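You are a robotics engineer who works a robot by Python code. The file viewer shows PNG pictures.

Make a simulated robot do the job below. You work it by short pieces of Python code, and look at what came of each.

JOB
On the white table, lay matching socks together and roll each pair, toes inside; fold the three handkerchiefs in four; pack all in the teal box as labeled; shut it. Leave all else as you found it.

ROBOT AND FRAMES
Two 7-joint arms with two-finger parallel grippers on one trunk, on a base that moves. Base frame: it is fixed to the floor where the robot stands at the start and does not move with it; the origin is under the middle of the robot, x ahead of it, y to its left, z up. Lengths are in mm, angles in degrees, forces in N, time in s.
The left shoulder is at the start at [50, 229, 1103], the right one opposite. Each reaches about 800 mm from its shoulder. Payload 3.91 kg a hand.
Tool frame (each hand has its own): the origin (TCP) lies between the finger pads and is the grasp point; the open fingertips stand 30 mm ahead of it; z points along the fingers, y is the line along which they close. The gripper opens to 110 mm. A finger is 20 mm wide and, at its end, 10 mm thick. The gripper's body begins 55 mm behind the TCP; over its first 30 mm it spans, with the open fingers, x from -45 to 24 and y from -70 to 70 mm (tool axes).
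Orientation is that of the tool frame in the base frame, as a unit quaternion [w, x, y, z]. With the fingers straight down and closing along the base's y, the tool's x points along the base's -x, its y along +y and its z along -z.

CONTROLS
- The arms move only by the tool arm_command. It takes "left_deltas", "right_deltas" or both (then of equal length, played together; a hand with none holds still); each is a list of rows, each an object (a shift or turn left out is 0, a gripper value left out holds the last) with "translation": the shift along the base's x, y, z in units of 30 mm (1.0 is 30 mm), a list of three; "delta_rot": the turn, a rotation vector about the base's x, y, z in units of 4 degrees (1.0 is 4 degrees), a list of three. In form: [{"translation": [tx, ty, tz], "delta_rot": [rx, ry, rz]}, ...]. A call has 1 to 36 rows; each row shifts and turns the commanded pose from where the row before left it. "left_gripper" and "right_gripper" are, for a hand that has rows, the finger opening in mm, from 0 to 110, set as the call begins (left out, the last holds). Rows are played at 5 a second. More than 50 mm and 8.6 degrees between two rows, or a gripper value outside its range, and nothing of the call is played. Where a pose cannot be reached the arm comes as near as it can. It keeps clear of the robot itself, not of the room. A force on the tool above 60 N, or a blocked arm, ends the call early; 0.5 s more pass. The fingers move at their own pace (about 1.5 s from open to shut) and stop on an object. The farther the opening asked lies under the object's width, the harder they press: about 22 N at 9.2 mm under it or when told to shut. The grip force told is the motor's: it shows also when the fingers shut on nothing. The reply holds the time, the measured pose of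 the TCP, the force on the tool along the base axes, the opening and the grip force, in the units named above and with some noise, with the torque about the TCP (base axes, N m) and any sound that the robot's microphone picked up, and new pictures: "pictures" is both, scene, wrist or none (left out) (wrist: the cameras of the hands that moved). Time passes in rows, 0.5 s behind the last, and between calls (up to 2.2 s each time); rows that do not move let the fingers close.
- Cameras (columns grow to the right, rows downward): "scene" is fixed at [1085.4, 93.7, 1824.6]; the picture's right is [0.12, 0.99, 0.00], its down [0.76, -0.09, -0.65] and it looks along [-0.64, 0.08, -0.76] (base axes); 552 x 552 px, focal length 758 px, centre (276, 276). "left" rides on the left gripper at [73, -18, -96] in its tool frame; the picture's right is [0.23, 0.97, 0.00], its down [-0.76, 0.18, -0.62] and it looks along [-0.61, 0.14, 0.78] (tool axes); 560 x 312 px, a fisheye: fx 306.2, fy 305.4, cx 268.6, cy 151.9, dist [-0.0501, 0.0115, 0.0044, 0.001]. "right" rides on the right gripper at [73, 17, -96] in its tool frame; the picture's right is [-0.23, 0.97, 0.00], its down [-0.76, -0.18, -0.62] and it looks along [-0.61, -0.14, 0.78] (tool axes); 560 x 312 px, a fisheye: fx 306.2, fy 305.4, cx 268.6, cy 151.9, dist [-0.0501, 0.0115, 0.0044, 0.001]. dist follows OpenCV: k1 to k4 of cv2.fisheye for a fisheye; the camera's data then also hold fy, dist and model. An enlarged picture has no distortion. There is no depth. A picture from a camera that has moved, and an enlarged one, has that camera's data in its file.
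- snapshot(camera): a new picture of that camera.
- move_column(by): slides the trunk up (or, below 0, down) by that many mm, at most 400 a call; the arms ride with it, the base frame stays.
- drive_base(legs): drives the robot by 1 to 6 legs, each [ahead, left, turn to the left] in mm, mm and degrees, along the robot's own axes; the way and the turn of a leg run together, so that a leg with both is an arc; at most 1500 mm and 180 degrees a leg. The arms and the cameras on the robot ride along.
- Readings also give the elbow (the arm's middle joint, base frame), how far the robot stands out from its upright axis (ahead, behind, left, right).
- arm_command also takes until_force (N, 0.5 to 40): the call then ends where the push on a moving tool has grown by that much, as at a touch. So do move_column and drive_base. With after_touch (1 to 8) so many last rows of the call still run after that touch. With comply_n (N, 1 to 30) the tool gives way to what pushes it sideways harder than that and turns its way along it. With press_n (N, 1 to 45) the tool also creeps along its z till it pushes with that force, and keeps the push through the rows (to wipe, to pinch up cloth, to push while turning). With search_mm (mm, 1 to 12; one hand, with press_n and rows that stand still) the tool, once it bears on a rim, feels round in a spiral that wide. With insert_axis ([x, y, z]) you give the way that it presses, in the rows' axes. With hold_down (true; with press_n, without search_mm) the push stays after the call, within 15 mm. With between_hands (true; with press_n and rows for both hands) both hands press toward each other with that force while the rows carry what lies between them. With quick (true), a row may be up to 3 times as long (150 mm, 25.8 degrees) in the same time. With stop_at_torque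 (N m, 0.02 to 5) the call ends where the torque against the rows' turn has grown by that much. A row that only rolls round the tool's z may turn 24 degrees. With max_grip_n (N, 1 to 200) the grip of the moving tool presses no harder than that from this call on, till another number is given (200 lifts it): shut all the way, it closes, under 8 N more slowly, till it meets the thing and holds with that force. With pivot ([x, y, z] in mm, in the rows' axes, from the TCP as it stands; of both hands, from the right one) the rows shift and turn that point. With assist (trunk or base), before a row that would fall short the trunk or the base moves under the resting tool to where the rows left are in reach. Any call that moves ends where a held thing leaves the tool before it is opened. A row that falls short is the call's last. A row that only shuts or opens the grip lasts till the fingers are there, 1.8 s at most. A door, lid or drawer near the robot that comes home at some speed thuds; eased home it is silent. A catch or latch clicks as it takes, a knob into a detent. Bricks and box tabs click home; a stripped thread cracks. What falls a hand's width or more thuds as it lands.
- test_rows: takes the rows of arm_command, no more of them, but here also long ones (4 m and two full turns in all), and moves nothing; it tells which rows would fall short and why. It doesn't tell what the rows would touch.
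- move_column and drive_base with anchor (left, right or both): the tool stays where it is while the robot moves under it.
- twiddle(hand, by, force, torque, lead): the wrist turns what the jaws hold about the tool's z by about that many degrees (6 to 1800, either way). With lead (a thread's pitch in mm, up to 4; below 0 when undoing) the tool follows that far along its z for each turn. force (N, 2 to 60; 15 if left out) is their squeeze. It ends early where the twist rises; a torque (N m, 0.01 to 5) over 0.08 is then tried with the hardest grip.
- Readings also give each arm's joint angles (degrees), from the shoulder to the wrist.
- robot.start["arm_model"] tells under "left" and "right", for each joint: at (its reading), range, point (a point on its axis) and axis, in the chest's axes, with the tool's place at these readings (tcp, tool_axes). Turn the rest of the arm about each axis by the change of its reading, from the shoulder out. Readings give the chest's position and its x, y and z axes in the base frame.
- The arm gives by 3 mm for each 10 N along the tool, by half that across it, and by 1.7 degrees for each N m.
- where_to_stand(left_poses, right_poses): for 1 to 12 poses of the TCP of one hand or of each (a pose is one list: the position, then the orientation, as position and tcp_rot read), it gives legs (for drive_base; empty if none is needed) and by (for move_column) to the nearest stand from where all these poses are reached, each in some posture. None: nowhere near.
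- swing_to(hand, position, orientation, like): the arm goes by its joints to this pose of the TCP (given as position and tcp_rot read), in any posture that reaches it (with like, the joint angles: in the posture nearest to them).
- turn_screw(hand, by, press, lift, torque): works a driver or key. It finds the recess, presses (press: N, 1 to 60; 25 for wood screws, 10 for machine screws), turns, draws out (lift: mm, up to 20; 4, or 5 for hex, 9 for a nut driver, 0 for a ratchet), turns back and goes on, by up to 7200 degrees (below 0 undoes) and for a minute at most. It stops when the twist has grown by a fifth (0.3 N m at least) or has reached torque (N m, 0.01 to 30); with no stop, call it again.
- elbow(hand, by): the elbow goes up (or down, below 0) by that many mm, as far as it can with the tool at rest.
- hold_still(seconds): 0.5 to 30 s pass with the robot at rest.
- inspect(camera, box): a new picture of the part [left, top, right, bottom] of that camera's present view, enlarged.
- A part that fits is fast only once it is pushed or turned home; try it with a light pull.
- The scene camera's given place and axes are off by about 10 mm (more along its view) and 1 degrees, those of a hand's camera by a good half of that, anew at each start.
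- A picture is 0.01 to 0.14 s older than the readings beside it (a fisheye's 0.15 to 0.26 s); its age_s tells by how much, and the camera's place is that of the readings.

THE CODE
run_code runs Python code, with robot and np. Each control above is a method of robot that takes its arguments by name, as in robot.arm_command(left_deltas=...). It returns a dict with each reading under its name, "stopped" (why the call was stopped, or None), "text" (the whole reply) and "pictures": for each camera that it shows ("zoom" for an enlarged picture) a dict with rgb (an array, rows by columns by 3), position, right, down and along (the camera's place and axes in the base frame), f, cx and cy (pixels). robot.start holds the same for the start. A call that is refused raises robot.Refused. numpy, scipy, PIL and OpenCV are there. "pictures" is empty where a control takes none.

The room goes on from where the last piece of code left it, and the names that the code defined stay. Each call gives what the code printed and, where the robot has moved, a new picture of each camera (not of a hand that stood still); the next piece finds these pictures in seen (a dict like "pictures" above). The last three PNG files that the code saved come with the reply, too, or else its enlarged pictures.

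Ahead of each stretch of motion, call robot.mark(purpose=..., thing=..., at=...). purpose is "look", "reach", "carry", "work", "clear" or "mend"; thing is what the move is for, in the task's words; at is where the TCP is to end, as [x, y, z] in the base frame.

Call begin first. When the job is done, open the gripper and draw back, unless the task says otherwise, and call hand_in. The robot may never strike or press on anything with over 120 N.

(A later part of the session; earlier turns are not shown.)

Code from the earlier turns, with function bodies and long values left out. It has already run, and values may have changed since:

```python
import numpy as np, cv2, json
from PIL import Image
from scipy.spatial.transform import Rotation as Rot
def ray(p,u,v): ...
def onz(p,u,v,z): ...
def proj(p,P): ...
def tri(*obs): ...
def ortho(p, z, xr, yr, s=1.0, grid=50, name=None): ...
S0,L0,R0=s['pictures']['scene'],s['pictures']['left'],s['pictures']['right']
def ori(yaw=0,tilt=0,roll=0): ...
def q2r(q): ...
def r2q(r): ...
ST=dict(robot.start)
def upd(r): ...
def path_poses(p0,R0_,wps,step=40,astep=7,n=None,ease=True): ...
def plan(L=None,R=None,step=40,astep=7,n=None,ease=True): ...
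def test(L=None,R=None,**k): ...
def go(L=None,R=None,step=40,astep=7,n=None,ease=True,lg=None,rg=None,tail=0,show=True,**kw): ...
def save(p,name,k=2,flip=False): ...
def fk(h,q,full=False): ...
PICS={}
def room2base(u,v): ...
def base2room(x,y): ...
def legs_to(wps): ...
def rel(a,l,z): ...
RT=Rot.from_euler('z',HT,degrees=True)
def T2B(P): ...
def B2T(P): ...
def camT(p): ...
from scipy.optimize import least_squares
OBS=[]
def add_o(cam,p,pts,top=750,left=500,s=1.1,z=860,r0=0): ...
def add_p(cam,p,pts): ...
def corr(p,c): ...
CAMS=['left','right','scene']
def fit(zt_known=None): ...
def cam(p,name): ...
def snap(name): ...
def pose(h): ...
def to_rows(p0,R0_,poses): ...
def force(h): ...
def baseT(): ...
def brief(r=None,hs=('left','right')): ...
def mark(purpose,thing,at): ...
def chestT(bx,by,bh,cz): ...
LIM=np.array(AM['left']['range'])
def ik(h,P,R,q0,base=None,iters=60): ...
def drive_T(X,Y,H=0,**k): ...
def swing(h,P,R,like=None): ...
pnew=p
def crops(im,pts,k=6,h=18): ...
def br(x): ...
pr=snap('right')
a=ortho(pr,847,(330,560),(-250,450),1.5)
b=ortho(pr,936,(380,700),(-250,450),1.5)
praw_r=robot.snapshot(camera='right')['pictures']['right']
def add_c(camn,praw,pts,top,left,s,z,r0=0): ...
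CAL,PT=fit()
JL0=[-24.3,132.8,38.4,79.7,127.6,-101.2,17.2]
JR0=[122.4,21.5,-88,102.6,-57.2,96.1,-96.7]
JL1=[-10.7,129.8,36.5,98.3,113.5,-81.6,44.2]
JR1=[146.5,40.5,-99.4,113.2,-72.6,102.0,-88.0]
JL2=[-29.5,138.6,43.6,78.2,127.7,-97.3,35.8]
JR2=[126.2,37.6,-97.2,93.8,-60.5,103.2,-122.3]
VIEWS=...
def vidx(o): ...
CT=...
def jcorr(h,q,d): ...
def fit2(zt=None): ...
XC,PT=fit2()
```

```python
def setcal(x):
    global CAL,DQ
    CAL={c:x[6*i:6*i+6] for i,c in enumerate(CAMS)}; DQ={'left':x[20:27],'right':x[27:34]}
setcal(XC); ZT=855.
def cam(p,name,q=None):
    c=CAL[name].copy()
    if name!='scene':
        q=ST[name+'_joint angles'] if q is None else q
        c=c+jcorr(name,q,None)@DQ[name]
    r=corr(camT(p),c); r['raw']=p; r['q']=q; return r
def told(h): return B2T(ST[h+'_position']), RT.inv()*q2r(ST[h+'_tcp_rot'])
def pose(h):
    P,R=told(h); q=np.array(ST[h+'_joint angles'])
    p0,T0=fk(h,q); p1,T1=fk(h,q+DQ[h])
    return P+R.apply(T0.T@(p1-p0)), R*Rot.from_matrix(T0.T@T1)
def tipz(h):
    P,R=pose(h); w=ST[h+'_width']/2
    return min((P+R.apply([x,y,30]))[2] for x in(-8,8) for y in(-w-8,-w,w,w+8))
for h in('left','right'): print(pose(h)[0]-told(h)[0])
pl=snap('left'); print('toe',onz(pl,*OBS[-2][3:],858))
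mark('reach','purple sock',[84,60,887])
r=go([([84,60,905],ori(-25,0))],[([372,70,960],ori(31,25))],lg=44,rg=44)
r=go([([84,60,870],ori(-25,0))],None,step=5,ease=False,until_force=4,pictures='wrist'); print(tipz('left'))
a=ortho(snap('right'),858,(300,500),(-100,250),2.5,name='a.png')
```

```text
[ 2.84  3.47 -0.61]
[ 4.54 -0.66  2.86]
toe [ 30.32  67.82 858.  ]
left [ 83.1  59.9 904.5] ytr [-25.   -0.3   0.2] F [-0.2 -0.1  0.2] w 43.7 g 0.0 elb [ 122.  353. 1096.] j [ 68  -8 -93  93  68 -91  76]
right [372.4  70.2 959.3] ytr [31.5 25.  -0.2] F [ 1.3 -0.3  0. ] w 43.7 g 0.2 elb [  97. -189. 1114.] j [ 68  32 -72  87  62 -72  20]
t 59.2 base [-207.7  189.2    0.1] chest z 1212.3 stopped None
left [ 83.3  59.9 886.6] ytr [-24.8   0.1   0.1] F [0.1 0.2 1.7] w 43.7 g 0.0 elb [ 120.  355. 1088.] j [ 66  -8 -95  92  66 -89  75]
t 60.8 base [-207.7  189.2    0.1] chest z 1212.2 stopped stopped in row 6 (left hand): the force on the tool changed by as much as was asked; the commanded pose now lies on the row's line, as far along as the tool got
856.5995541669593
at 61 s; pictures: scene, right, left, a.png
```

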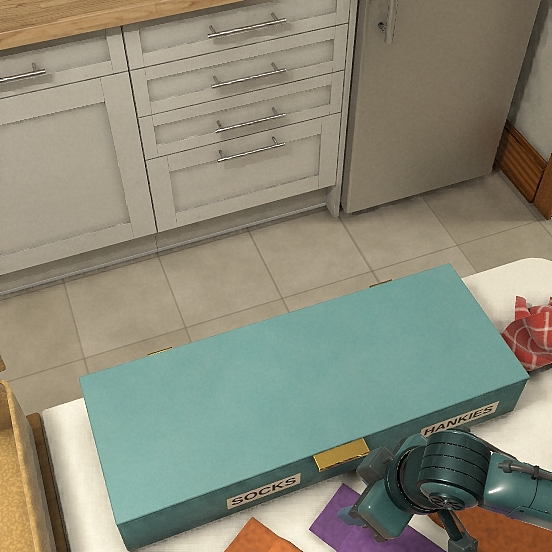

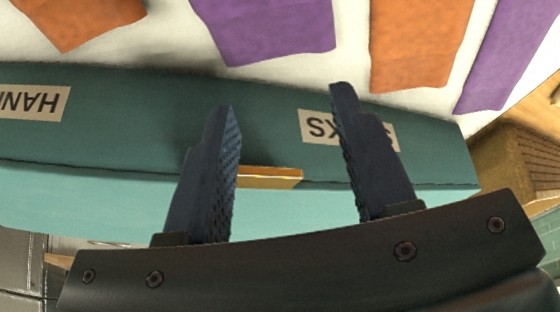

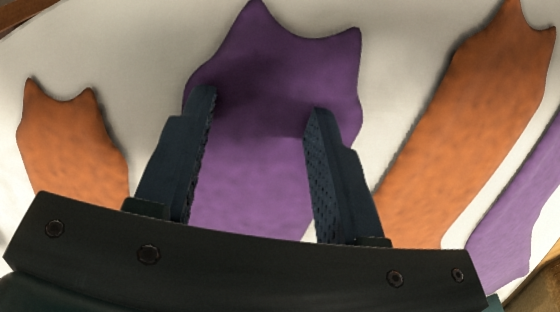

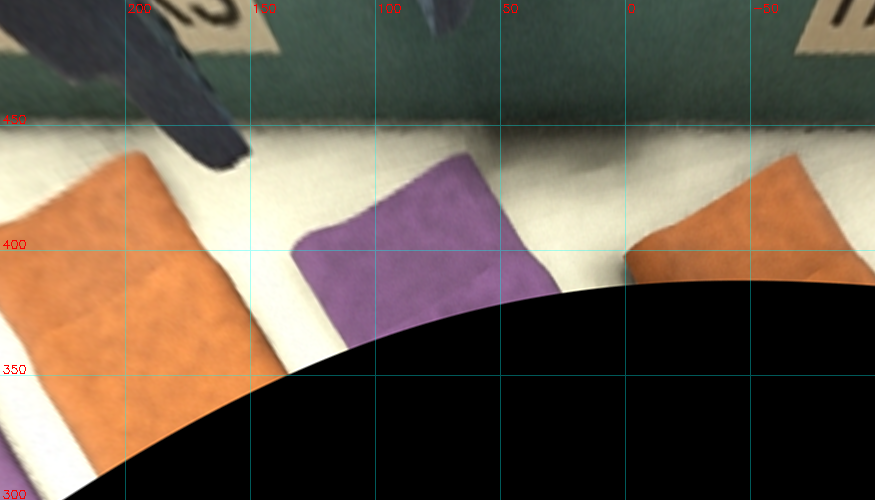

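```python
Z={'translation':[0,0,0]}
def cmd(h,rows,g=None,**k):
    a={h+'_deltas':rows}
    if g is not None: a[h+'_gripper']=g
    return upd(robot.arm_command(**a,**k))
def H(h,w): return (w,None) if h=='left' else (None,w)
mark('reach','purple sock',[372,70,888])
r=go(None,[([372,70,900],ori(31,25))],show=False)
r=go(None,[([372,70,875],ori(31,25))],step=5,ease=False,until_force=4); print(tipz('right'))
mark('work','purple sock',[84,60,885])
r=cmd('left',[Z]*3,press_n=7); brief(hs=['left'])
r=cmd('left',[Z]*5,g=0,press_n=7); brief(hs=['left']); print(r['text'][-300:])
```

```text
right [371.7  70.3 885.7] ytr [31.  24.9 -0.2] F [ 1.5 -0.4  1.5] w 43.7 g 0.1 elb [  88. -179. 1081.] j [ 61  30 -73  81  57 -64  19]
t 63.3 base [-207.7  189.2    0.1] chest z 1212.2 stopped stopped in row 5 (right hand): the force on the tool changed by as much as was asked; the commanded pose now lies on the row's line, as far along as the tool got
855.067572730782
left [ 83.   59.8 886.2] ytr [-25.    0.2   0.1] F [-0.   0.3  6.7] w 43.7 g 0.1 elb [ 118.  355. 1087.] j [ 66  -8 -95  92  66 -89  75]
t 64.1 base [-207.7  189.2    0.1] chest z 1212.4 stopped None
left [ 83.5  59.4 886.2] ytr [-25.    0.2   0.3] F [0.2 1.3 7.2] w 4.4 g 6.1 elb [ 119.  353. 1088.] j [ 66  -8 -95  92  66 -90  75]
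t 70.1 base [-207.7  189.2    0.1] chest z 1212.3 stopped None
out the tool's z of: [250.0, -120.0]
trunk travel left (down, up): [-432.0, 71.0]
robot x, y, heading: [1313.3, 282.2, -166.1]
stands out: [610.0, 300.0, 300.0, 440.0]
chest position: [1313.6, 283.6, 1212.3]
chest axes: [[-0.9705, -0.2412, 0.0004], [0.2412, -0.9705, -0.0003], [0.0005, -0.0002, 1.0]]
at 70 s; pictures: scene, right, left
```

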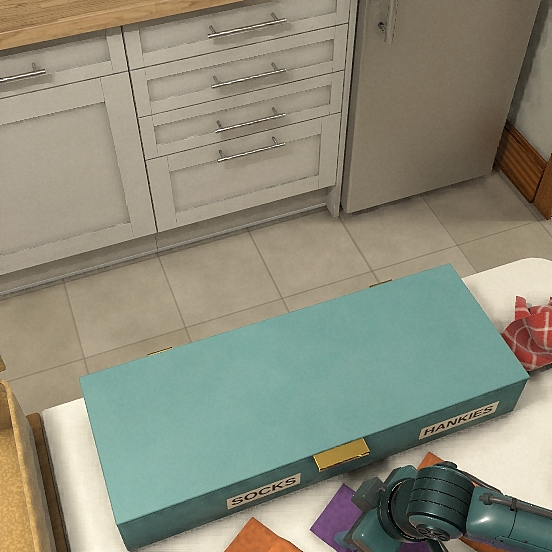

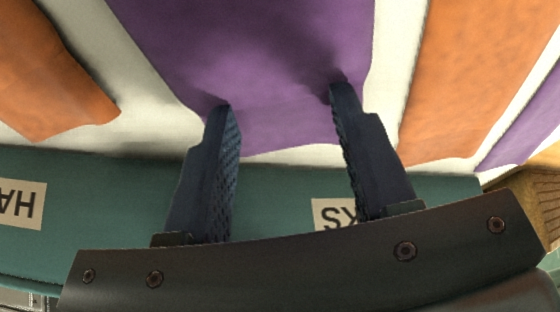

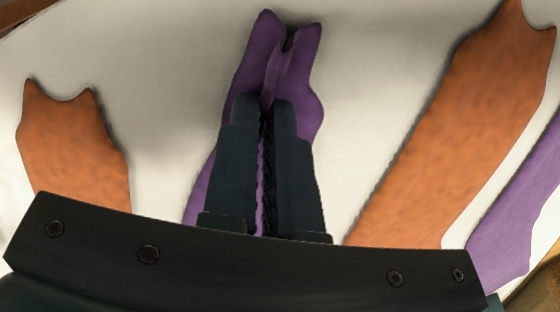

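```python
print(r['text'][:900])
mark('work','purple sock',[372,70,885])
r=cmd('right',[Z]*4,g=0,press_n=7); brief(); print(r['text'][:300])
z=robot.inspect(camera='left',box=[170,0,370,200])
```

```text
time_s: 70.1
left_position: [1001.0, 343.3, 887.4]
left_tcp_rot: [0.0, 0.994, -0.105, -0.007]
left_ft_force: [0.1, -1.3, 7.2]
left_mean force: [-0.01, -1.29, 7.14]
left_wrist_torque: [-0.06, 0.01, 0.0]
left_width: 4.4
left_grasp_force: 6.1
left_joint angles: [66.1, -8.2, -94.9, 91.9, 65.6, -89.5, 75.2]
left_elbow: [1034.9, 45.0, 1088.1]
right_position: [727.3, 259.2, 884.0]
right_tcp_rot: [0.077, 0.903, 0.377, -0.192]
right_ft_force: [-1.2, 0.1, 1.0]
right_mean force: [-1.28, 0.08, 1.09]
right_wrist_torque: [0.01, -0.13, 0.02]
right_width: 43.7
right_grasp_force: 0.1
right_joint angles: [60.7, 30.0, -73.4, 81.2, 57.2, -64.4, 18.8]
right_elbow: [938.1, 569.0, 1080.8]
left joints allow a turn about the tool's z of: [250.0, -120.0]
trunk travel left (down, up): [-432.0, 71.0]
robot x, y, heading: [1313.3, 282.2, -166.1]
stands out: [610.0, 300.0, 300.0, 440.0]
chest position: [1313.6, 283.6
left [ 83.4  59.5 886.2] ytr [-25.    0.2   0.3] F [0.9 0.9 6.8] w 4.4 g 6.5 elb [ 119.  354. 1088.] j [ 66  -8 -95  92  66 -89  75]
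right [374.2  70.5 885.4] ytr [30.7 25.3  0.1] F [ 0.4 -0.3  7.5] w 3.8 g 21.6 elb [  88. -178. 1080.] j [ 60  30 -73  80  57 -64  18]
t 72.5 base [-207.7  189.2    0.1] chest z 1212.3 stopped None
time_s: 72.5
left_position: [1001.1, 343.3, 887.4]
left_tcp_rot: [0.0, 0.994, -0.105, -0.007]
left_ft_force: [-0.7, -1.1, 6.8]
left_mean force: [-0.64, -1.15, 6.78]
left_wrist_torque: [-0.07, 0.0, 0.0]
left_width: 4.4
left_grasp_force: 6.5
left_joint angles: [66.1, -8.2, -94.9, 91.9, 65.5, -89.4, 75
at 73 s; pictures: scene, right, 055_zoom.png
```

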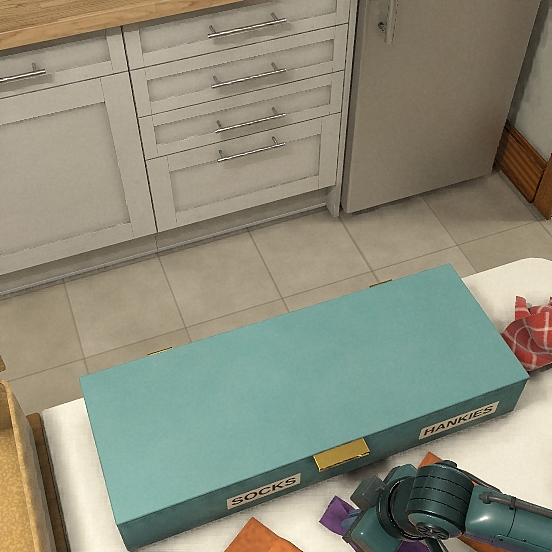

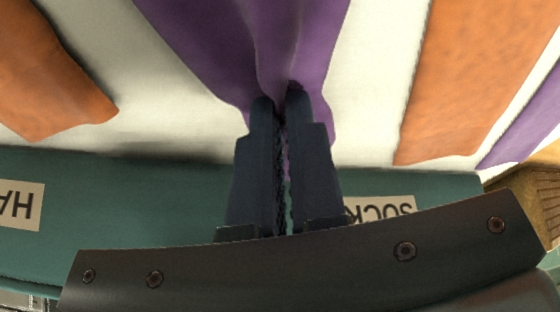

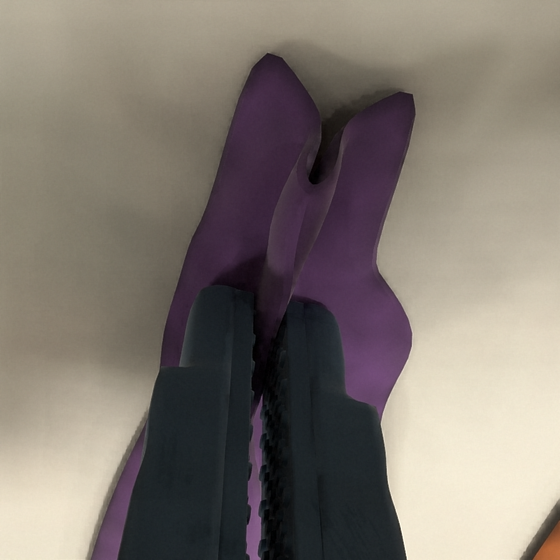

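```python
PL,RL=pose('left'); PR,RR_=pose('right')
def both(offs,**k):
    return go([(PL+np.array(o),RL) for o in offs],[(PR+np.array(o),RR_) for o in offs],**k)
offs=[(0,-5,40),(0,-10,110),(0,25,145),(0,190,145)]
test([(PL+np.array(o),RL) for o in offs],[(PR+np.array(o),RR_) for o in offs])
mark('carry','purple sock',PR+offs[-1])
r=both(offs,step=25,lg=0,rg=0,tail=2)
save(snap('left')['raw'],'a.png',2,True)
```

```text
11 rows: every row is in reach
left [  82.7  249.1 1030. ] ytr [-25.2   0.2  -0. ] F [ 0.4 -0.2  0. ] w 4.2 g 6.3 elb [ 123.  541. 1173.] j [ 81  27 -80 130  87 -99  76]
right [ 373.7  262.  1025.4] ytr [31.  25.1  0.4] F [ 0.9 -0.3 -0.1] w 3.8 g 22.5 elb [ 146.  -30. 1149.] j [ 77   2 -72  67  59 -80  30]
t 76.3 base [-207.7  189.2    0.1] chest z 1213.1 stopped None
at 76 s; pictures: scene, right, left, a.png
```

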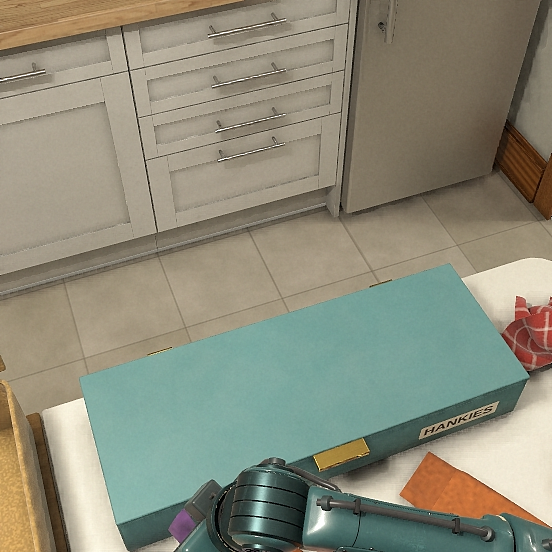

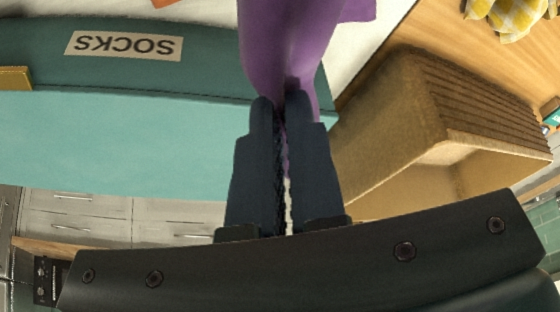

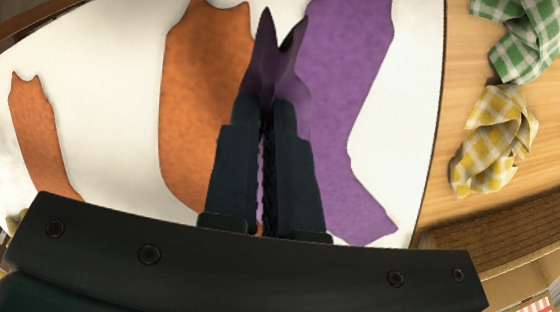

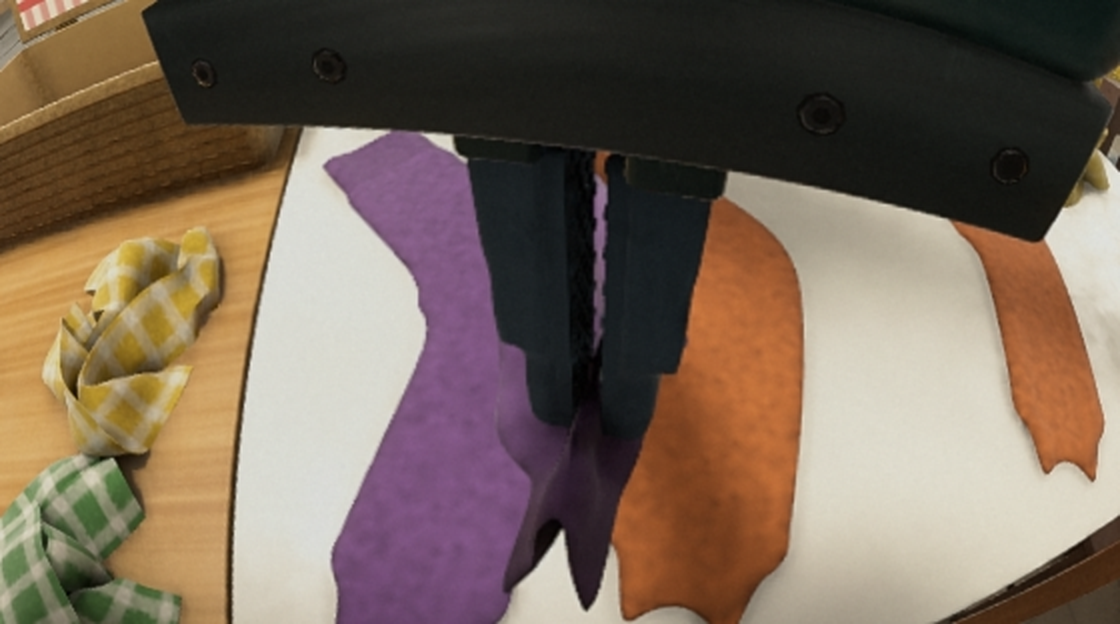

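```python
offs=[(0,178,110),(0,208,88),(0,236,60),(0,254,30),(1,261,8)]
mark('carry','purple sock',PR+offs[-1])
r=both(offs,step=14,tail=2)
save(snap('left')['raw'],'a.png',2,True)
```

```text
left [ 83.8 321.5 893.9] ytr [-25.    0.1   0.4] F [ 0.1 -0.2  0.1] w 4.2 g 5.7 elb [  60.  616. 1118.] j [ 67  43 -96 131  63 -85  64]
right [374.9 330.5 892.3] ytr [30.7 25.1  0.4] F [ 0.8 -0.3  0.3] w 3.8 g 21.7 elb [ 116.   58. 1104.] j [ 68 -15 -78  40  52 -62  26]
t 79.7 base [-207.7  189.2    0.1] chest z 1212.9 stopped None
at 80 s; pictures: scene, right, left, a.png
```

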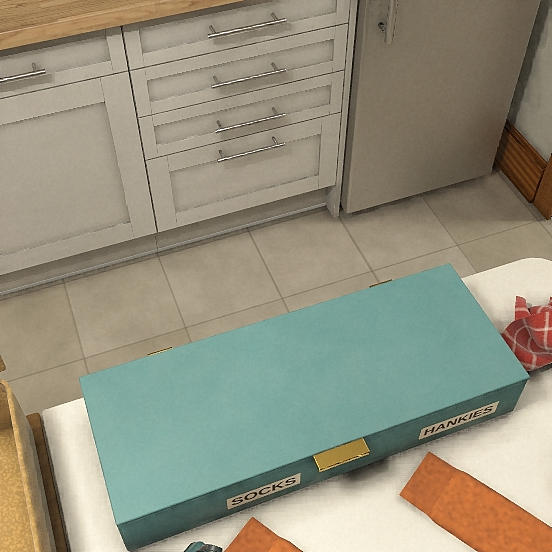

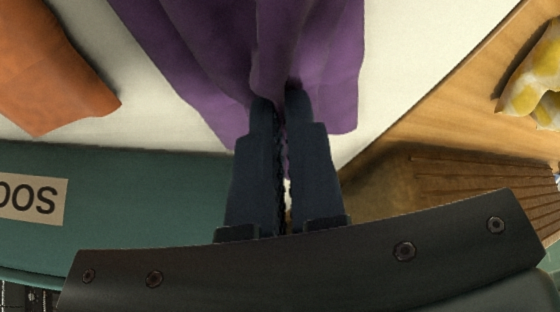

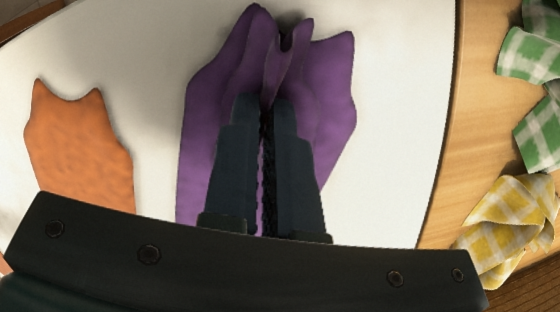

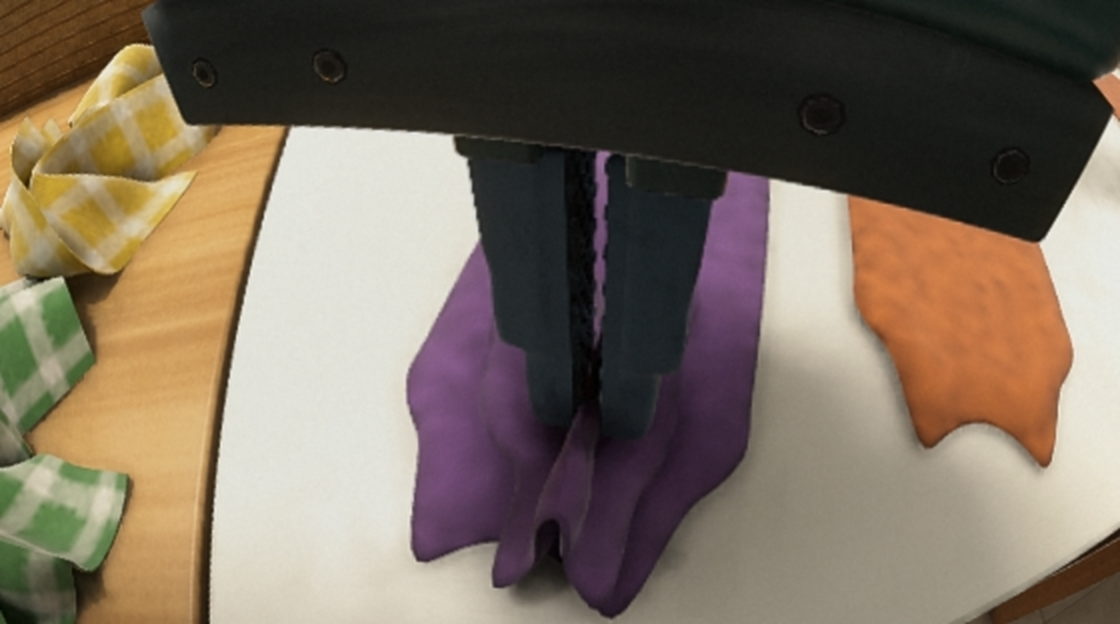

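```python
r=both([(1,261,3)],step=5,ease=False,show=False); brief()
mark('clear','purple sock',PR+(-60,200,150))
r=go([(None,None)],[(None,None)],n=4,lg=46,rg=46,ease=False,show=False); brief()
r=go([(PL+(0,261,45),RL),([20,260,1010],ori(-5,0))],[(PR+(-5,258,45),RR_),([300,110,1010],ori(31,10))],tail=2)
pl=snap('left'); ortho(pl,860,(-20,470),(50,450),2,name='a.png');
```

```text
left [ 84.3 320.2 889.7] ytr [-25.    0.1   0.4] F [ 0.2 -0.   0.6] w 4.2 g 5.9 elb [  61.  615. 1116.] j [ 67  43 -96 130  62 -85  64]
right [375.  331.3 888.7] ytr [31.  25.1 -0.4] F [ 0.6 -0.8  1.1] w 3.8 g 21.9 elb [ 114.   64. 1104.] j [ 67 -16 -79  38  52 -62  26]
t 80.4 base [-207.7  189.2    0.1] chest z 1212.9 stopped None
left [ 84.1 320.4 889.5] ytr [-25.    0.1   0.4] F [ 0.1 -0.5  0.5] w 46.2 g 0.0 elb [  61.  615. 1116.] j [ 67  43 -96 130  62 -85  64]
right [375.  331.3 888.4] ytr [31.  25.1 -0.4] F [ 1.  -0.4  0.7] w 46.2 g 0.1 elb [ 114.   64. 1104.] j [ 67 -16 -79  39  52 -62  26]
t 86.1 base [-207.7  189.2    0.1] chest z 1212.9 stopped None
left [  23.6  260.6 1007.4] ytr [-5.6  0.5  0.3] F [-0.  -0.1  0.1] w 46.2 g 0.1 elb [ 121.  537. 1149.] j [  77   26  -83  142   82 -100  107]
right [ 300.7  111.7 1010.9] ytr [30.5 10.3  0.5] F [ 0.8 -0.1  0.1] w 46.2 g 0.1 elb [ 120. -159. 1137.] j [ 74  26 -71  93  70 -95  32]
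t 88.4 base [-207.7  189.2    0.1] chest z 1212.2 stopped None
at 88 s; pictures: scene, right, left, a.png
```

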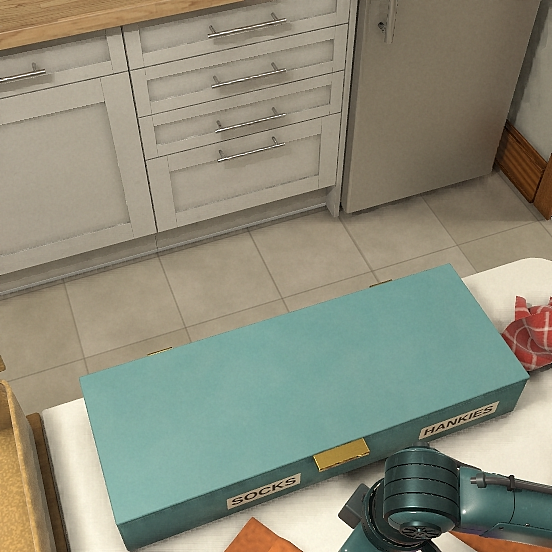

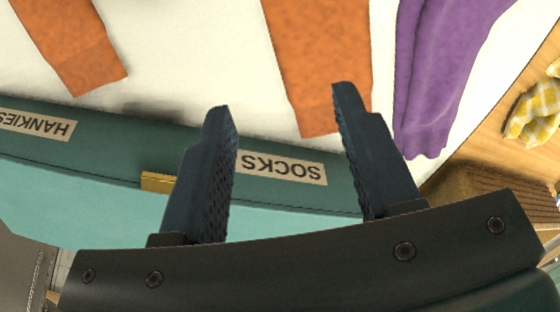

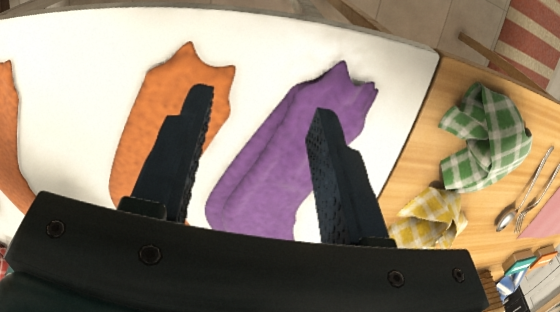

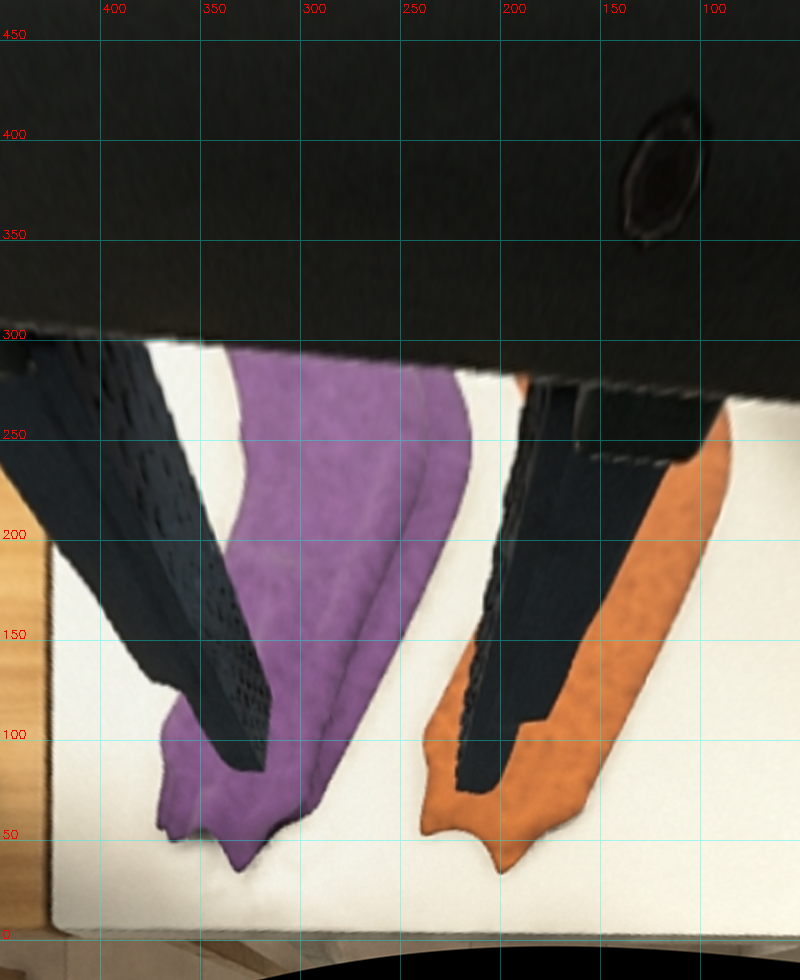

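```python
z=robot.inspect(camera='left',box=[190,40,400,250])
z=robot.inspect(camera='right',box=[350,0,530,180])
```

```text
at 88 s; pictures: 069_zoom.png, 070_zoom.png
```

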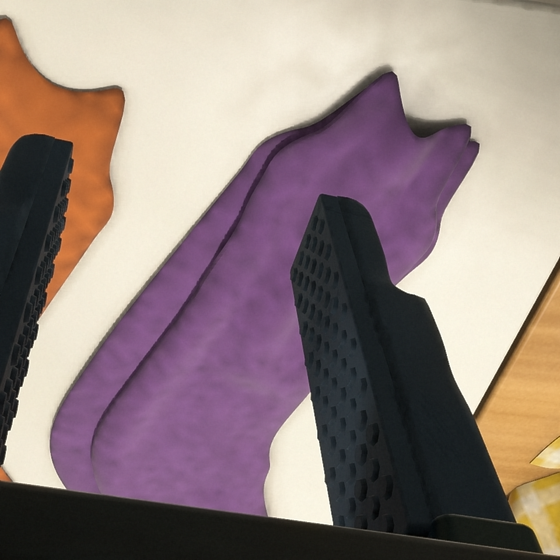

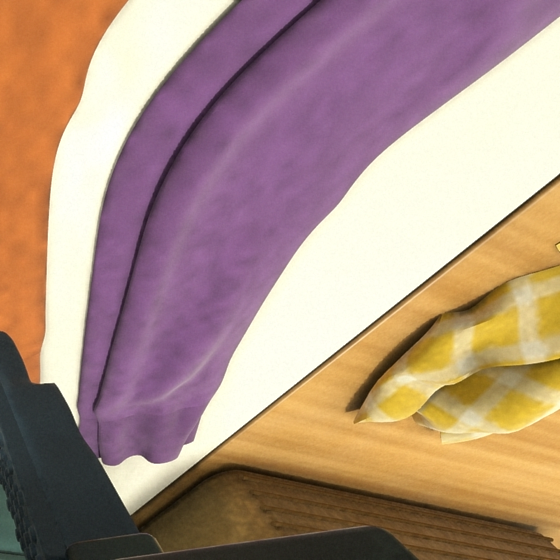

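```python
LL=[([70,-55,960],ori(-28,0)),([84,-71,905],ori(-25,0))]; RR=[([360,-62,945],ori(31,25)),([372,-60,903],ori(31,25))]
r=test(LL,RR)
r=test(LL+[([84,-71,885],None),([84,-71,1000],None)],RR+[([372,-60,885],None),([372,-60,1000],None)])
```

```text
12 rows: left hand would fall short: row 9, 10, 11, 12 (row 9: joint 2 at its end (1 is at the shoulder); short by 9.0 mm and 1.0 degrees; no clear posture reaches the last pose from here; it does with the base -71.0 mm ahead and -71.0 to the left; it does with the tool turned by [29.0, -6.0, 0.0] degrees about the base axes; with assist the robot looks for a place from which the rows are in reach)
16 rows: left hand would fall short: row 9, 10, 11, 12 (row 9: joint 2 at its end (1 is at the shoulder); short by 6.0 mm and 0.0 degrees; no clear posture reaches the last pose from here; it does with the base 0.0 mm ahead and -100.0 to the left; it does with the tool turned by [29.0, -6.0, 0.0] degrees about the base axes; with assist the robot looks for a place from which the rows are in reach)
at 88 s; pictures: scene
```

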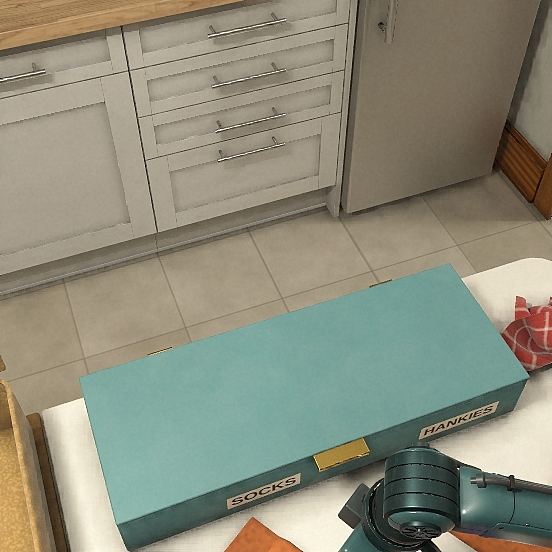

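```python
mark('reach','orange sock',[372,-60,886])
r=drive_T(-208,75); print(baseT())
LL=[([70,-55,960],ori(-25,0)),([84,-70,899],ori(-25,0))]; RR=[([360,-62,945],ori(31,25)),([372,-60,898],ori(31,25))]
r=test(LL,RR)
if 'every row' in r['text']:
    r=go(LL,RR,lg=44,rg=44,tail=1)
    a=ortho(snap('left'),858,(0,200),(-200,50),2.5); b=ortho(snap('right'),858,(280,480),(-200,50),2.5)
    Image.fromarray(np.hstack([a,b])).save('a.png')
```

```text
[-207.    76.3    0.3]
9 rows: every row is in reach
left [ 84.3 -70.2 897.5] ytr [-25.1  -0.3  -0.2] F [ 0.1 -0.1  0.1] w 43.3 g 0.1 elb [ 125.  224. 1110.] j [ 70 -11 -97  89  71 -87  76]
right [372.5 -62.4 898.6] ytr [31.  25.1 -0.5] F [ 1.  -0.   0.1] w 43.3 g 0.1 elb [  83. -306. 1084.] j [ 60  33 -71  83  58 -66  17]
t 92.5 base [-207.1   75.9    0.3] chest z 1212.1 stopped None
at 92 s; pictures: scene, right, left, a.png
```

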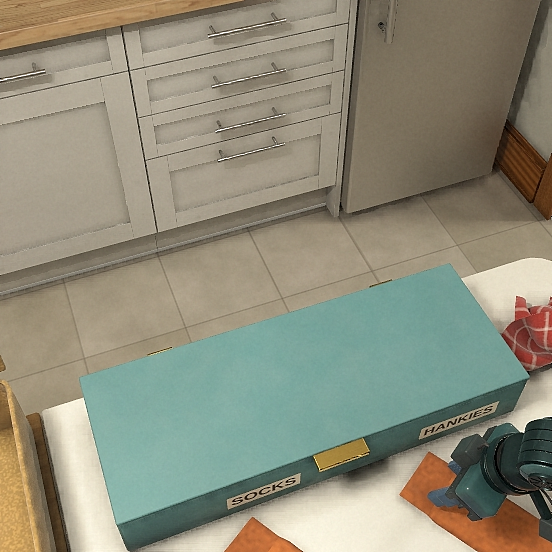

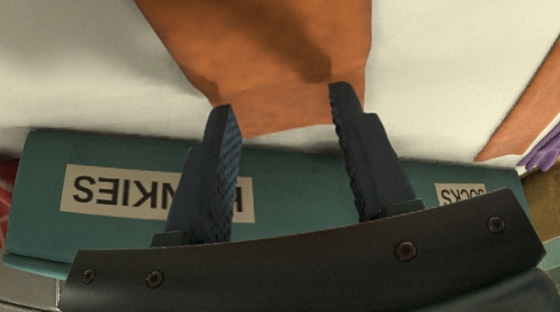

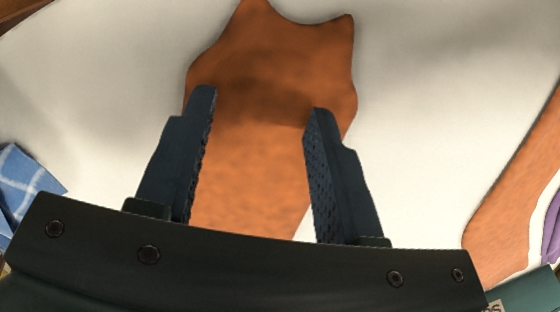

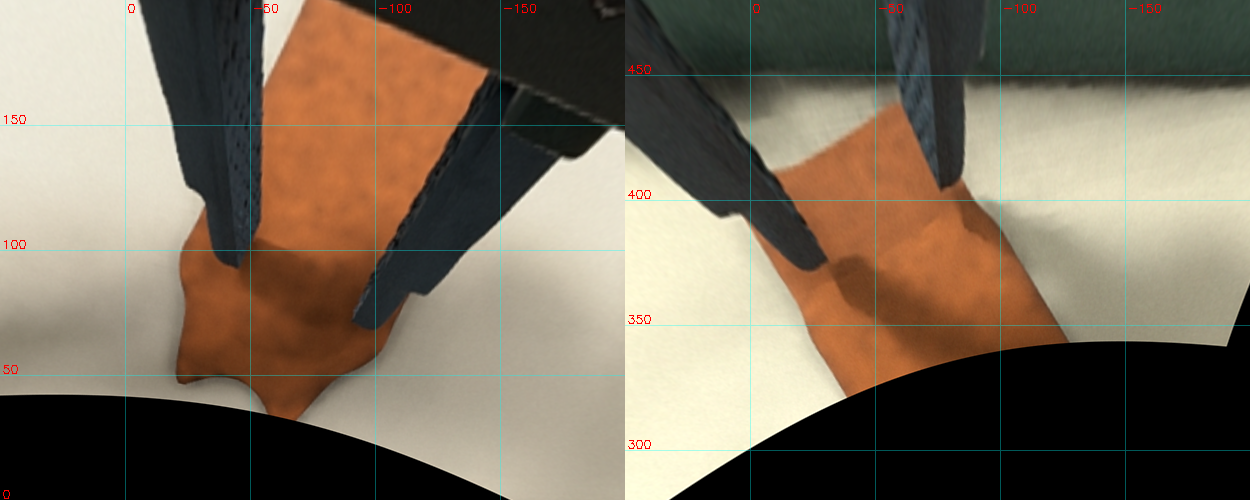

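```python
mark('work','orange sock',[372,-61,885])
r=go([([84,-70,887],ori(-25,0))],[([372,-61,886],ori(31,25))],step=6,ease=False)
try:
    r=upd(robot.arm_command(left_deltas=[Z]*3,right_deltas=[Z]*3,press_n=7)); brief()
    r=upd(robot.arm_command(left_deltas=[Z]*4,right_deltas=[Z]*4,left_gripper=0,right_gripper=0,press_n=7)); brief()
except robot.Refused as e: print(e)
```

```text
left [ 84.9 -70.  887.9] ytr [-25.1  -0.2  -0.1] F [ 0.1 -0.   0.3] w 43.3 g 0.0 elb [ 123.  225. 1105.] j [ 70 -11 -98  88  70 -86  75]
right [371.8 -61.4 886.3] ytr [30.8 24.9 -0. ] F [ 1.3 -0.   0.4] w 43.3 g 0.0 elb [  82. -303. 1079.] j [ 59  32 -71  82  58 -65  17]
t 93.4 base [-207.    75.9    0.3] chest z 1212.1 stopped None
left [ 84.6 -70.2 886.3] ytr [-25.1  -0.1  -0. ] F [1.  0.7 7.2] w 43.3 g 0.2 elb [ 122.  224. 1104.] j [ 69 -11 -98  88  70 -86  75]
right [373.2 -60.2 885.4] ytr [30.8 25.  -0.2] F [-0.4 -1.3  6.8] w 43.3 g 0.1 elb [  82. -301. 1078.] j [ 59  32 -71  81  58 -65  16]
t 94.2 base [-207.1   75.9    0.2] chest z 1212.3 stopped None
left [ 84.  -70.3 886.3] ytr [-25.1   0.3  -0.1] F [0.8 0.  6.8] w 5.0 g 2.4 elb [ 122.  224. 1104.] j [ 69 -11 -98  89  69 -86  76]
right [374.  -59.  885.4] ytr [31.  25.2 -0. ] F [ 0.6 -0.4  7.7] w 5.5 g 3.6 elb [  82. -301. 1077.] j [ 59  32 -71  81  58 -64  16]
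t 100.0 base [-207.    75.9    0.3] chest z 1212.1 stopped None
at 100 s; pictures: scene, right, left
```

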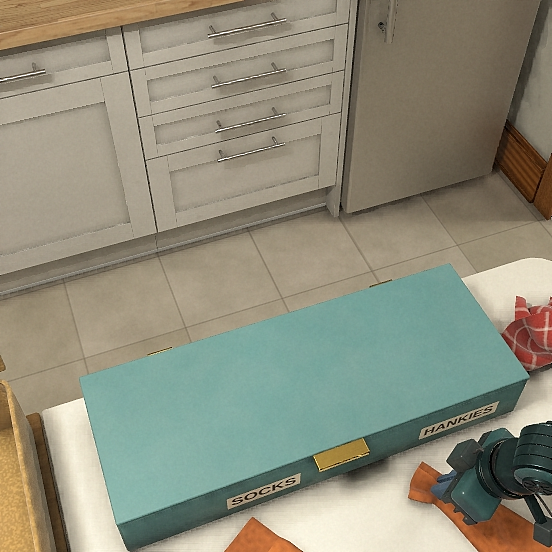

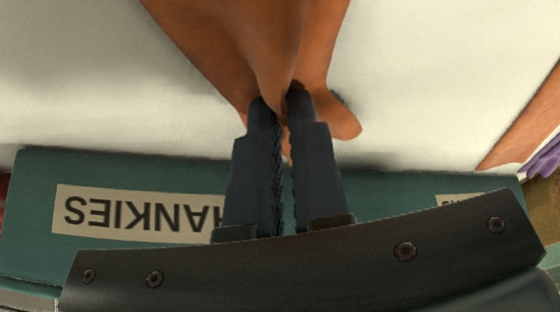

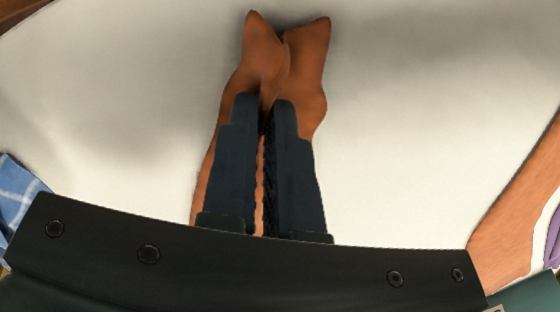

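```python
PL,RL=pose('left'); PR,RR_=pose('right')
offs=[(0,0,30),(0,20,95),(0,70,122),(0,140,118)]
mark('carry','orange sock',PR+(0,261,8))
r=both(offs,step=22,lg=0,rg=0)
if ST['left_width']>2.5 and ST['right_width']>2.5:
    r=both([(0,165,100),(0,192,80),(0,224,55),(0,249,28),(0,260,7)],step=14,tail=1)
```

```text
left [  84.3   70.  1001.9] ytr [-25.1   0.   -0. ] F [0.6 0.2 0.2] w 3.4 g 22.2 elb [ 141.  359. 1152.] j [ 78  14 -84 121  81 -98  79]
right [373.5  81.4 998.1] ytr [30.9 25.1  0.2] F [ 0.8 -0.5 -0.1] w 3.6 g 21.8 elb [ 136. -204. 1121.] j [ 71  13 -70  77  57 -80  28]
t 103.1 base [-207.1   75.9    0.3] chest z 1213.0 stopped None
left [ 82.8 190.1 892.3] ytr [-24.9   0.4   0. ] F [ 0.4 -0.2  0.3] w 3.4 g 21.8 elb [  72.  487. 1114.] j [ 67  40 -96 130  63 -85  66]
right [373.7 200.9 891.3] ytr [31.  24.9 -0.1] F [ 0.5 -0.7  1. ] w 3.6 g 22.0 elb [ 119.  -73. 1095.] j [ 66 -12 -76  45  49 -65  26]
t 106.8 base [-207.    75.9    0.3] chest z 1212.6 stopped None
at 107 s; pictures: scene, right, left
```

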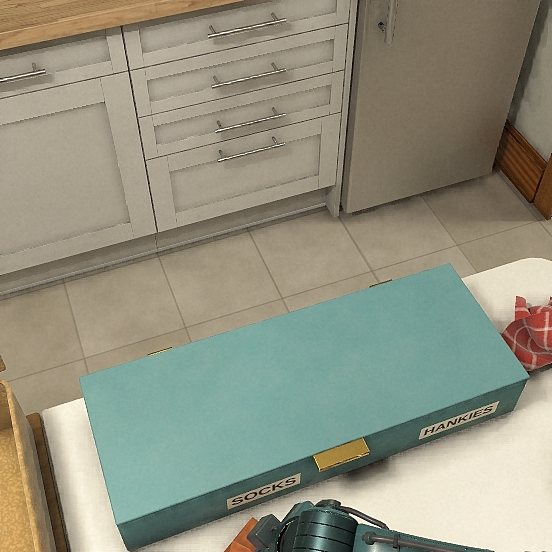

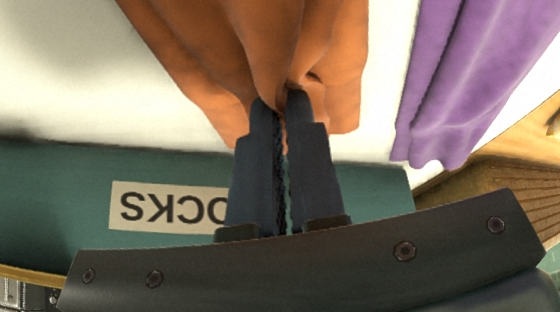

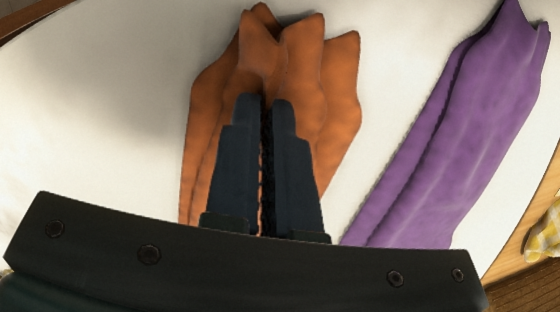

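```python
r=both([(0,260,3.5)],step=5,ease=False,show=False); brief()
mark('clear','orange sock',[290,20,1020])
r=go([(None,None)],[(None,None)],n=4,lg=52,rg=52,ease=False,show=False)
LL=[(PL+(0,260,40),RL),([55,205,985],ori(-115,0))]; RR=[(PR+(-5,258,45),RR_),([290,0,1020],ori(70,5))]
test(LL,RR)
r=go(LL,RR,tail=2)
pl=snap('left'); pr=snap('right'); a=ortho(pl,860,(-20,470),(50,450),1.6); b=ortho(pr,860,(-20,470),(50,450),1.6)
Image.fromarray(np.hstack([a,b])).save('a.png')
```

```text
left [ 83.8 189.7 889.9] ytr [-24.9   0.4   0. ] F [ 0.2 -0.1  0.5] w 3.4 g 21.4 elb [  72.  486. 1113.] j [ 67  40 -96 130  62 -85  66]
right [373.9 200.6 890.1] ytr [31.  24.9 -0.1] F [ 0.9 -0.7  2. ] w 3.6 g 21.7 elb [ 118.  -73. 1094.] j [ 66 -12 -76  45  49 -64  26]
t 107.4 base [-207.1   75.9    0.3] chest z 1212.6 stopped None
17 rows: every row is in reach
left [ 53.8 203.7 986. ] ytr [-115.4    0.4   -0.9] F [-0.1 -0.3  0.1] w 52.3 g 0.0 elb [  79.  501. 1183.] j [ 83  43 -93 142  82 -89 -18]
right [ 289.9    2.  1020.9] ytr [70.   5.4 -0.3] F [ 0.2 -0.3  0.2] w 52.1 g 0.1 elb [ 127. -263. 1148.] j [ 76  24 -71  90  77 -98  -8]
t 113.3 base [-207.1   75.9    0.3] chest z 1212.9 stopped None
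at 113 s; pictures: scene, right, left, a.png
```

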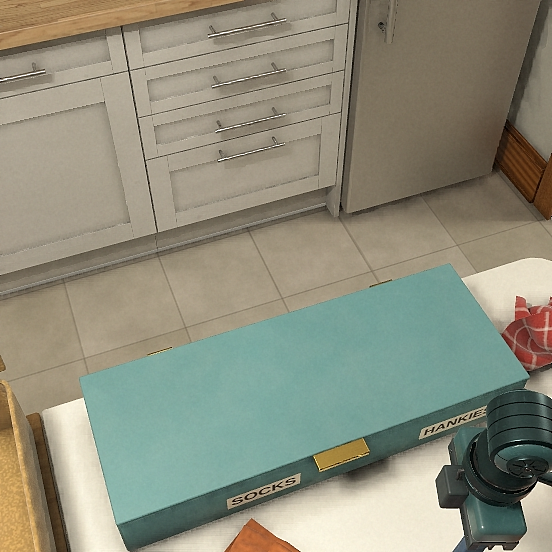

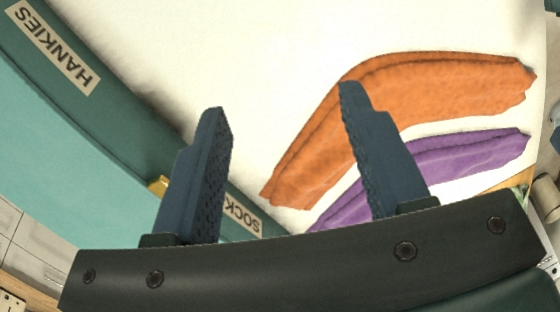

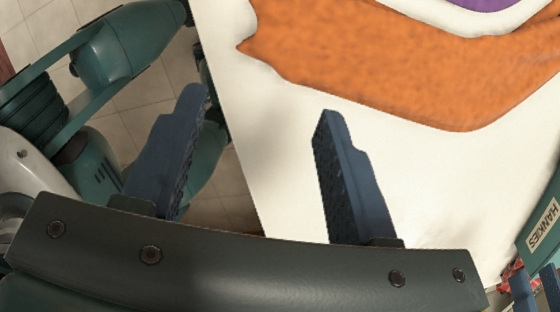

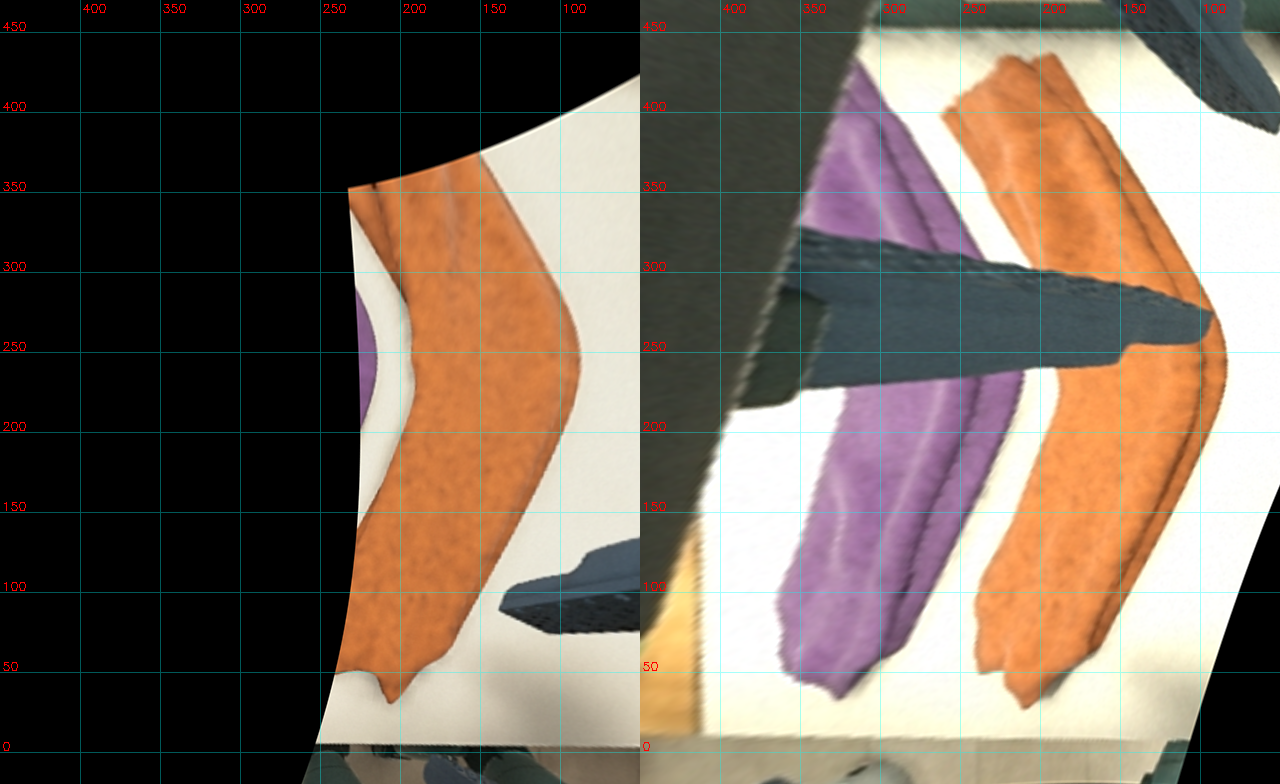

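```python
def fkT(h,q,base=None,true=True):
    if base is None:
        c=B2T(ST['chest position']); Rc=Rot.from_euler('z',baseT()[2],degrees=True)
    else: c,Rc=chestT(*base)
    p,T,pts,axs=fk(h,np.array(q,float)+(DQ[h] if true else 0),True)
    return Rc.apply(p)+c,Rc*Rot.from_matrix(T),Rc.apply(pts)+c
for h in('left','right'): print(h,fkT(h,ST[h+'_joint angles'],true=False)[0]-told(h)[0])
def straight(P,az,el=0,base=None,w=1.0,q0=(40,40,-70,100)):
    a=np.array([np.cos(np.radians(az))*np.cos(np.radians(el)),np.sin(np.radians(az))*np.cos(np.radians(el)),np.sin(np.radians(el))])
    def f(x):
        p,R,_=fkT('right',list(x)+[0,0,0],base); z=R.apply([0,0,1])
        return np.r_[p-P,(z[2]-a[2])*2000,(z-a)[:2]*w*20]
    o=least_squares(f,q0,bounds=(LIM[:4,0]+1,LIM[:4,1]-1)); p,R,pts=fkT('right',list(o.x)+[0,0,0],base); z=R.apply([0,0,1])
    return o.x,p,np.degrees(np.arctan2(z[1],z[0])),np.degrees(np.arcsin(z[2])),pts[3],R
for P in([200,150,1010],[200,150,1040],[170,160,1010],[230,150,1010],[200,150,990]):
    x,p,az,el,elb,R=straight(np.array(P),68)
    print(P,x.round(1),p.round(),round(az,1),round(el,1),elb.round())
    out=[]
    for s_ in range(150,337):
        y=(R*Rot.from_euler('z',s_,degrees=True)).apply([0,1,0]); xx=(R*Rot.from_euler('z',s_,degrees=True)).apply([1,0,0])
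        if abs(y[2])<0.009: out.append((s_,'cam up' if xx[2]>0 else 'cam down'))
    print(out)
```

```text
left [-0.4  0.7 -0.1]
right [-0.3  1.   0.2]
[200, 150, 1010] [ 44.8  33.9 -77.1 110.4] [ 200.  150. 1010.] 72.7 0.0 [  36. -312. 1026.]
[(231, 'cam up')]
[200, 150, 1040] [ 52.2  35.4 -80.4 112.6] [ 200.  150. 1040.] 75.2 0.0 [  55. -318. 1054.]
[(237, 'cam up')]
[170, 160, 1010] [ 45.1  33.9 -79.7 113.2] [ 170.  160. 1010.] 76.4 0.0 [  36. -311. 1026.]
[(230, 'cam up')]
[230, 150, 1010] [ 45.7  32.  -75.6 106.1] [ 230.  150. 1010.] 69.8 0.0 [  43. -303. 1026.]
[(232, 'cam up')]
[200, 150, 990] [ 39.6  32.7 -74.5 108.7] [200. 150. 990.] 70.7 0.0 [  21. -306. 1007.]
[(227, 'cam up')]
at 113 s; pictures: none, as the robot has not moved
```

```python
def swing_q(h,q):
    p,R,_=fkT(h,q,true=False); return swing(h,p,R,like=q)
def mandrel_q(P,az=70,el=0):
    x,p,az,el,elb,R=straight(np.array(P,float),az,el)
    ss=np.arange(180,290,0.5); s_=ss[np.argmin([abs((R*Rot.from_euler('z',v,degrees=True)).apply([0,1,0])[2]) for v in ss])]
    print('mandrel',x.round(1),p.round(),'az',round(az,1),'sum',s_)
    return list(x)+[s_/2,0,s_/2]
qpre=mandrel_q([168,40,1015])
q0=np.array(ST['right_joint angles'])
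for f in np.linspace(0,1,6): print(fkT('right',q0+(np.array(qpre)-q0)*f)[0].round(),end=' ')
mark('reach','orange socks',[168,40,1015])
r=swing_q('right',qpre); brief(hs=['right'])
d=np.array([0.906,-0.423,0]); tip=np.array([33,212,0.])
Pp=tip+d*68; print(Pp)
mark('reach','orange socks',[Pp[0],Pp[1],889])
r=go([([Pp[0],Pp[1],899],ori(-115,0))],None,lg=42)
r=go([([Pp[0],Pp[1],880],ori(-115,0))],None,step=5,ease=False,until_force=4); print(tipz('left'))
```

```text
mandrel [ 23.8  52.6 -59.6 126.5] [ 168.   40. 1015.] az 63.8 sum 226.0
[ 290.    3. 1021.] [252.  45. 982.] [216.  74. 975.] [190.  83. 987.] [ 177.   71. 1004.] [ 173.   38. 1014.] right [ 172.6   37.1 1014.1] ytr [-107.4  -89.5   10.7] F [ 3.2 -1.  -2.7] w 52.1 g 0.1 elb [ -64. -392. 1034.] j [ 25  53 -61 127 118   1 108]
t 116.2 base [-207.    75.9    0.3] chest z 1212.8 stopped None
[ 94.6 183.2   0. ]
left [ 95.5 184.  898.2] ytr [-114.8   -0.    -0.2] F [ 0.  -0.2  0.1] w 42.2 g 0.0 elb [  89.  477. 1141.] j [  75   38 -101  127   68  -81  -23]
t 117.4 base [-207.1   75.9    0.3] chest z 1212.2 stopped None
left [ 94.6 183.6 888.3] ytr [-114.7   -0.    -0.2] F [0.2 0.5 2.9] w 42.2 g 0.0 elb [  87.  476. 1135.] j [  74   37 -102  127   66  -80  -23]
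t 118.8 base [-207.1   75.9    0.3] chest z 1212.1 stopped stopped in row 4 (left hand): the force on the tool changed by as much as was asked; the commanded pose now lies on the row's line, as far along as the tool got
858.1729043333479
at 119 s; pictures: scene, right, left
```

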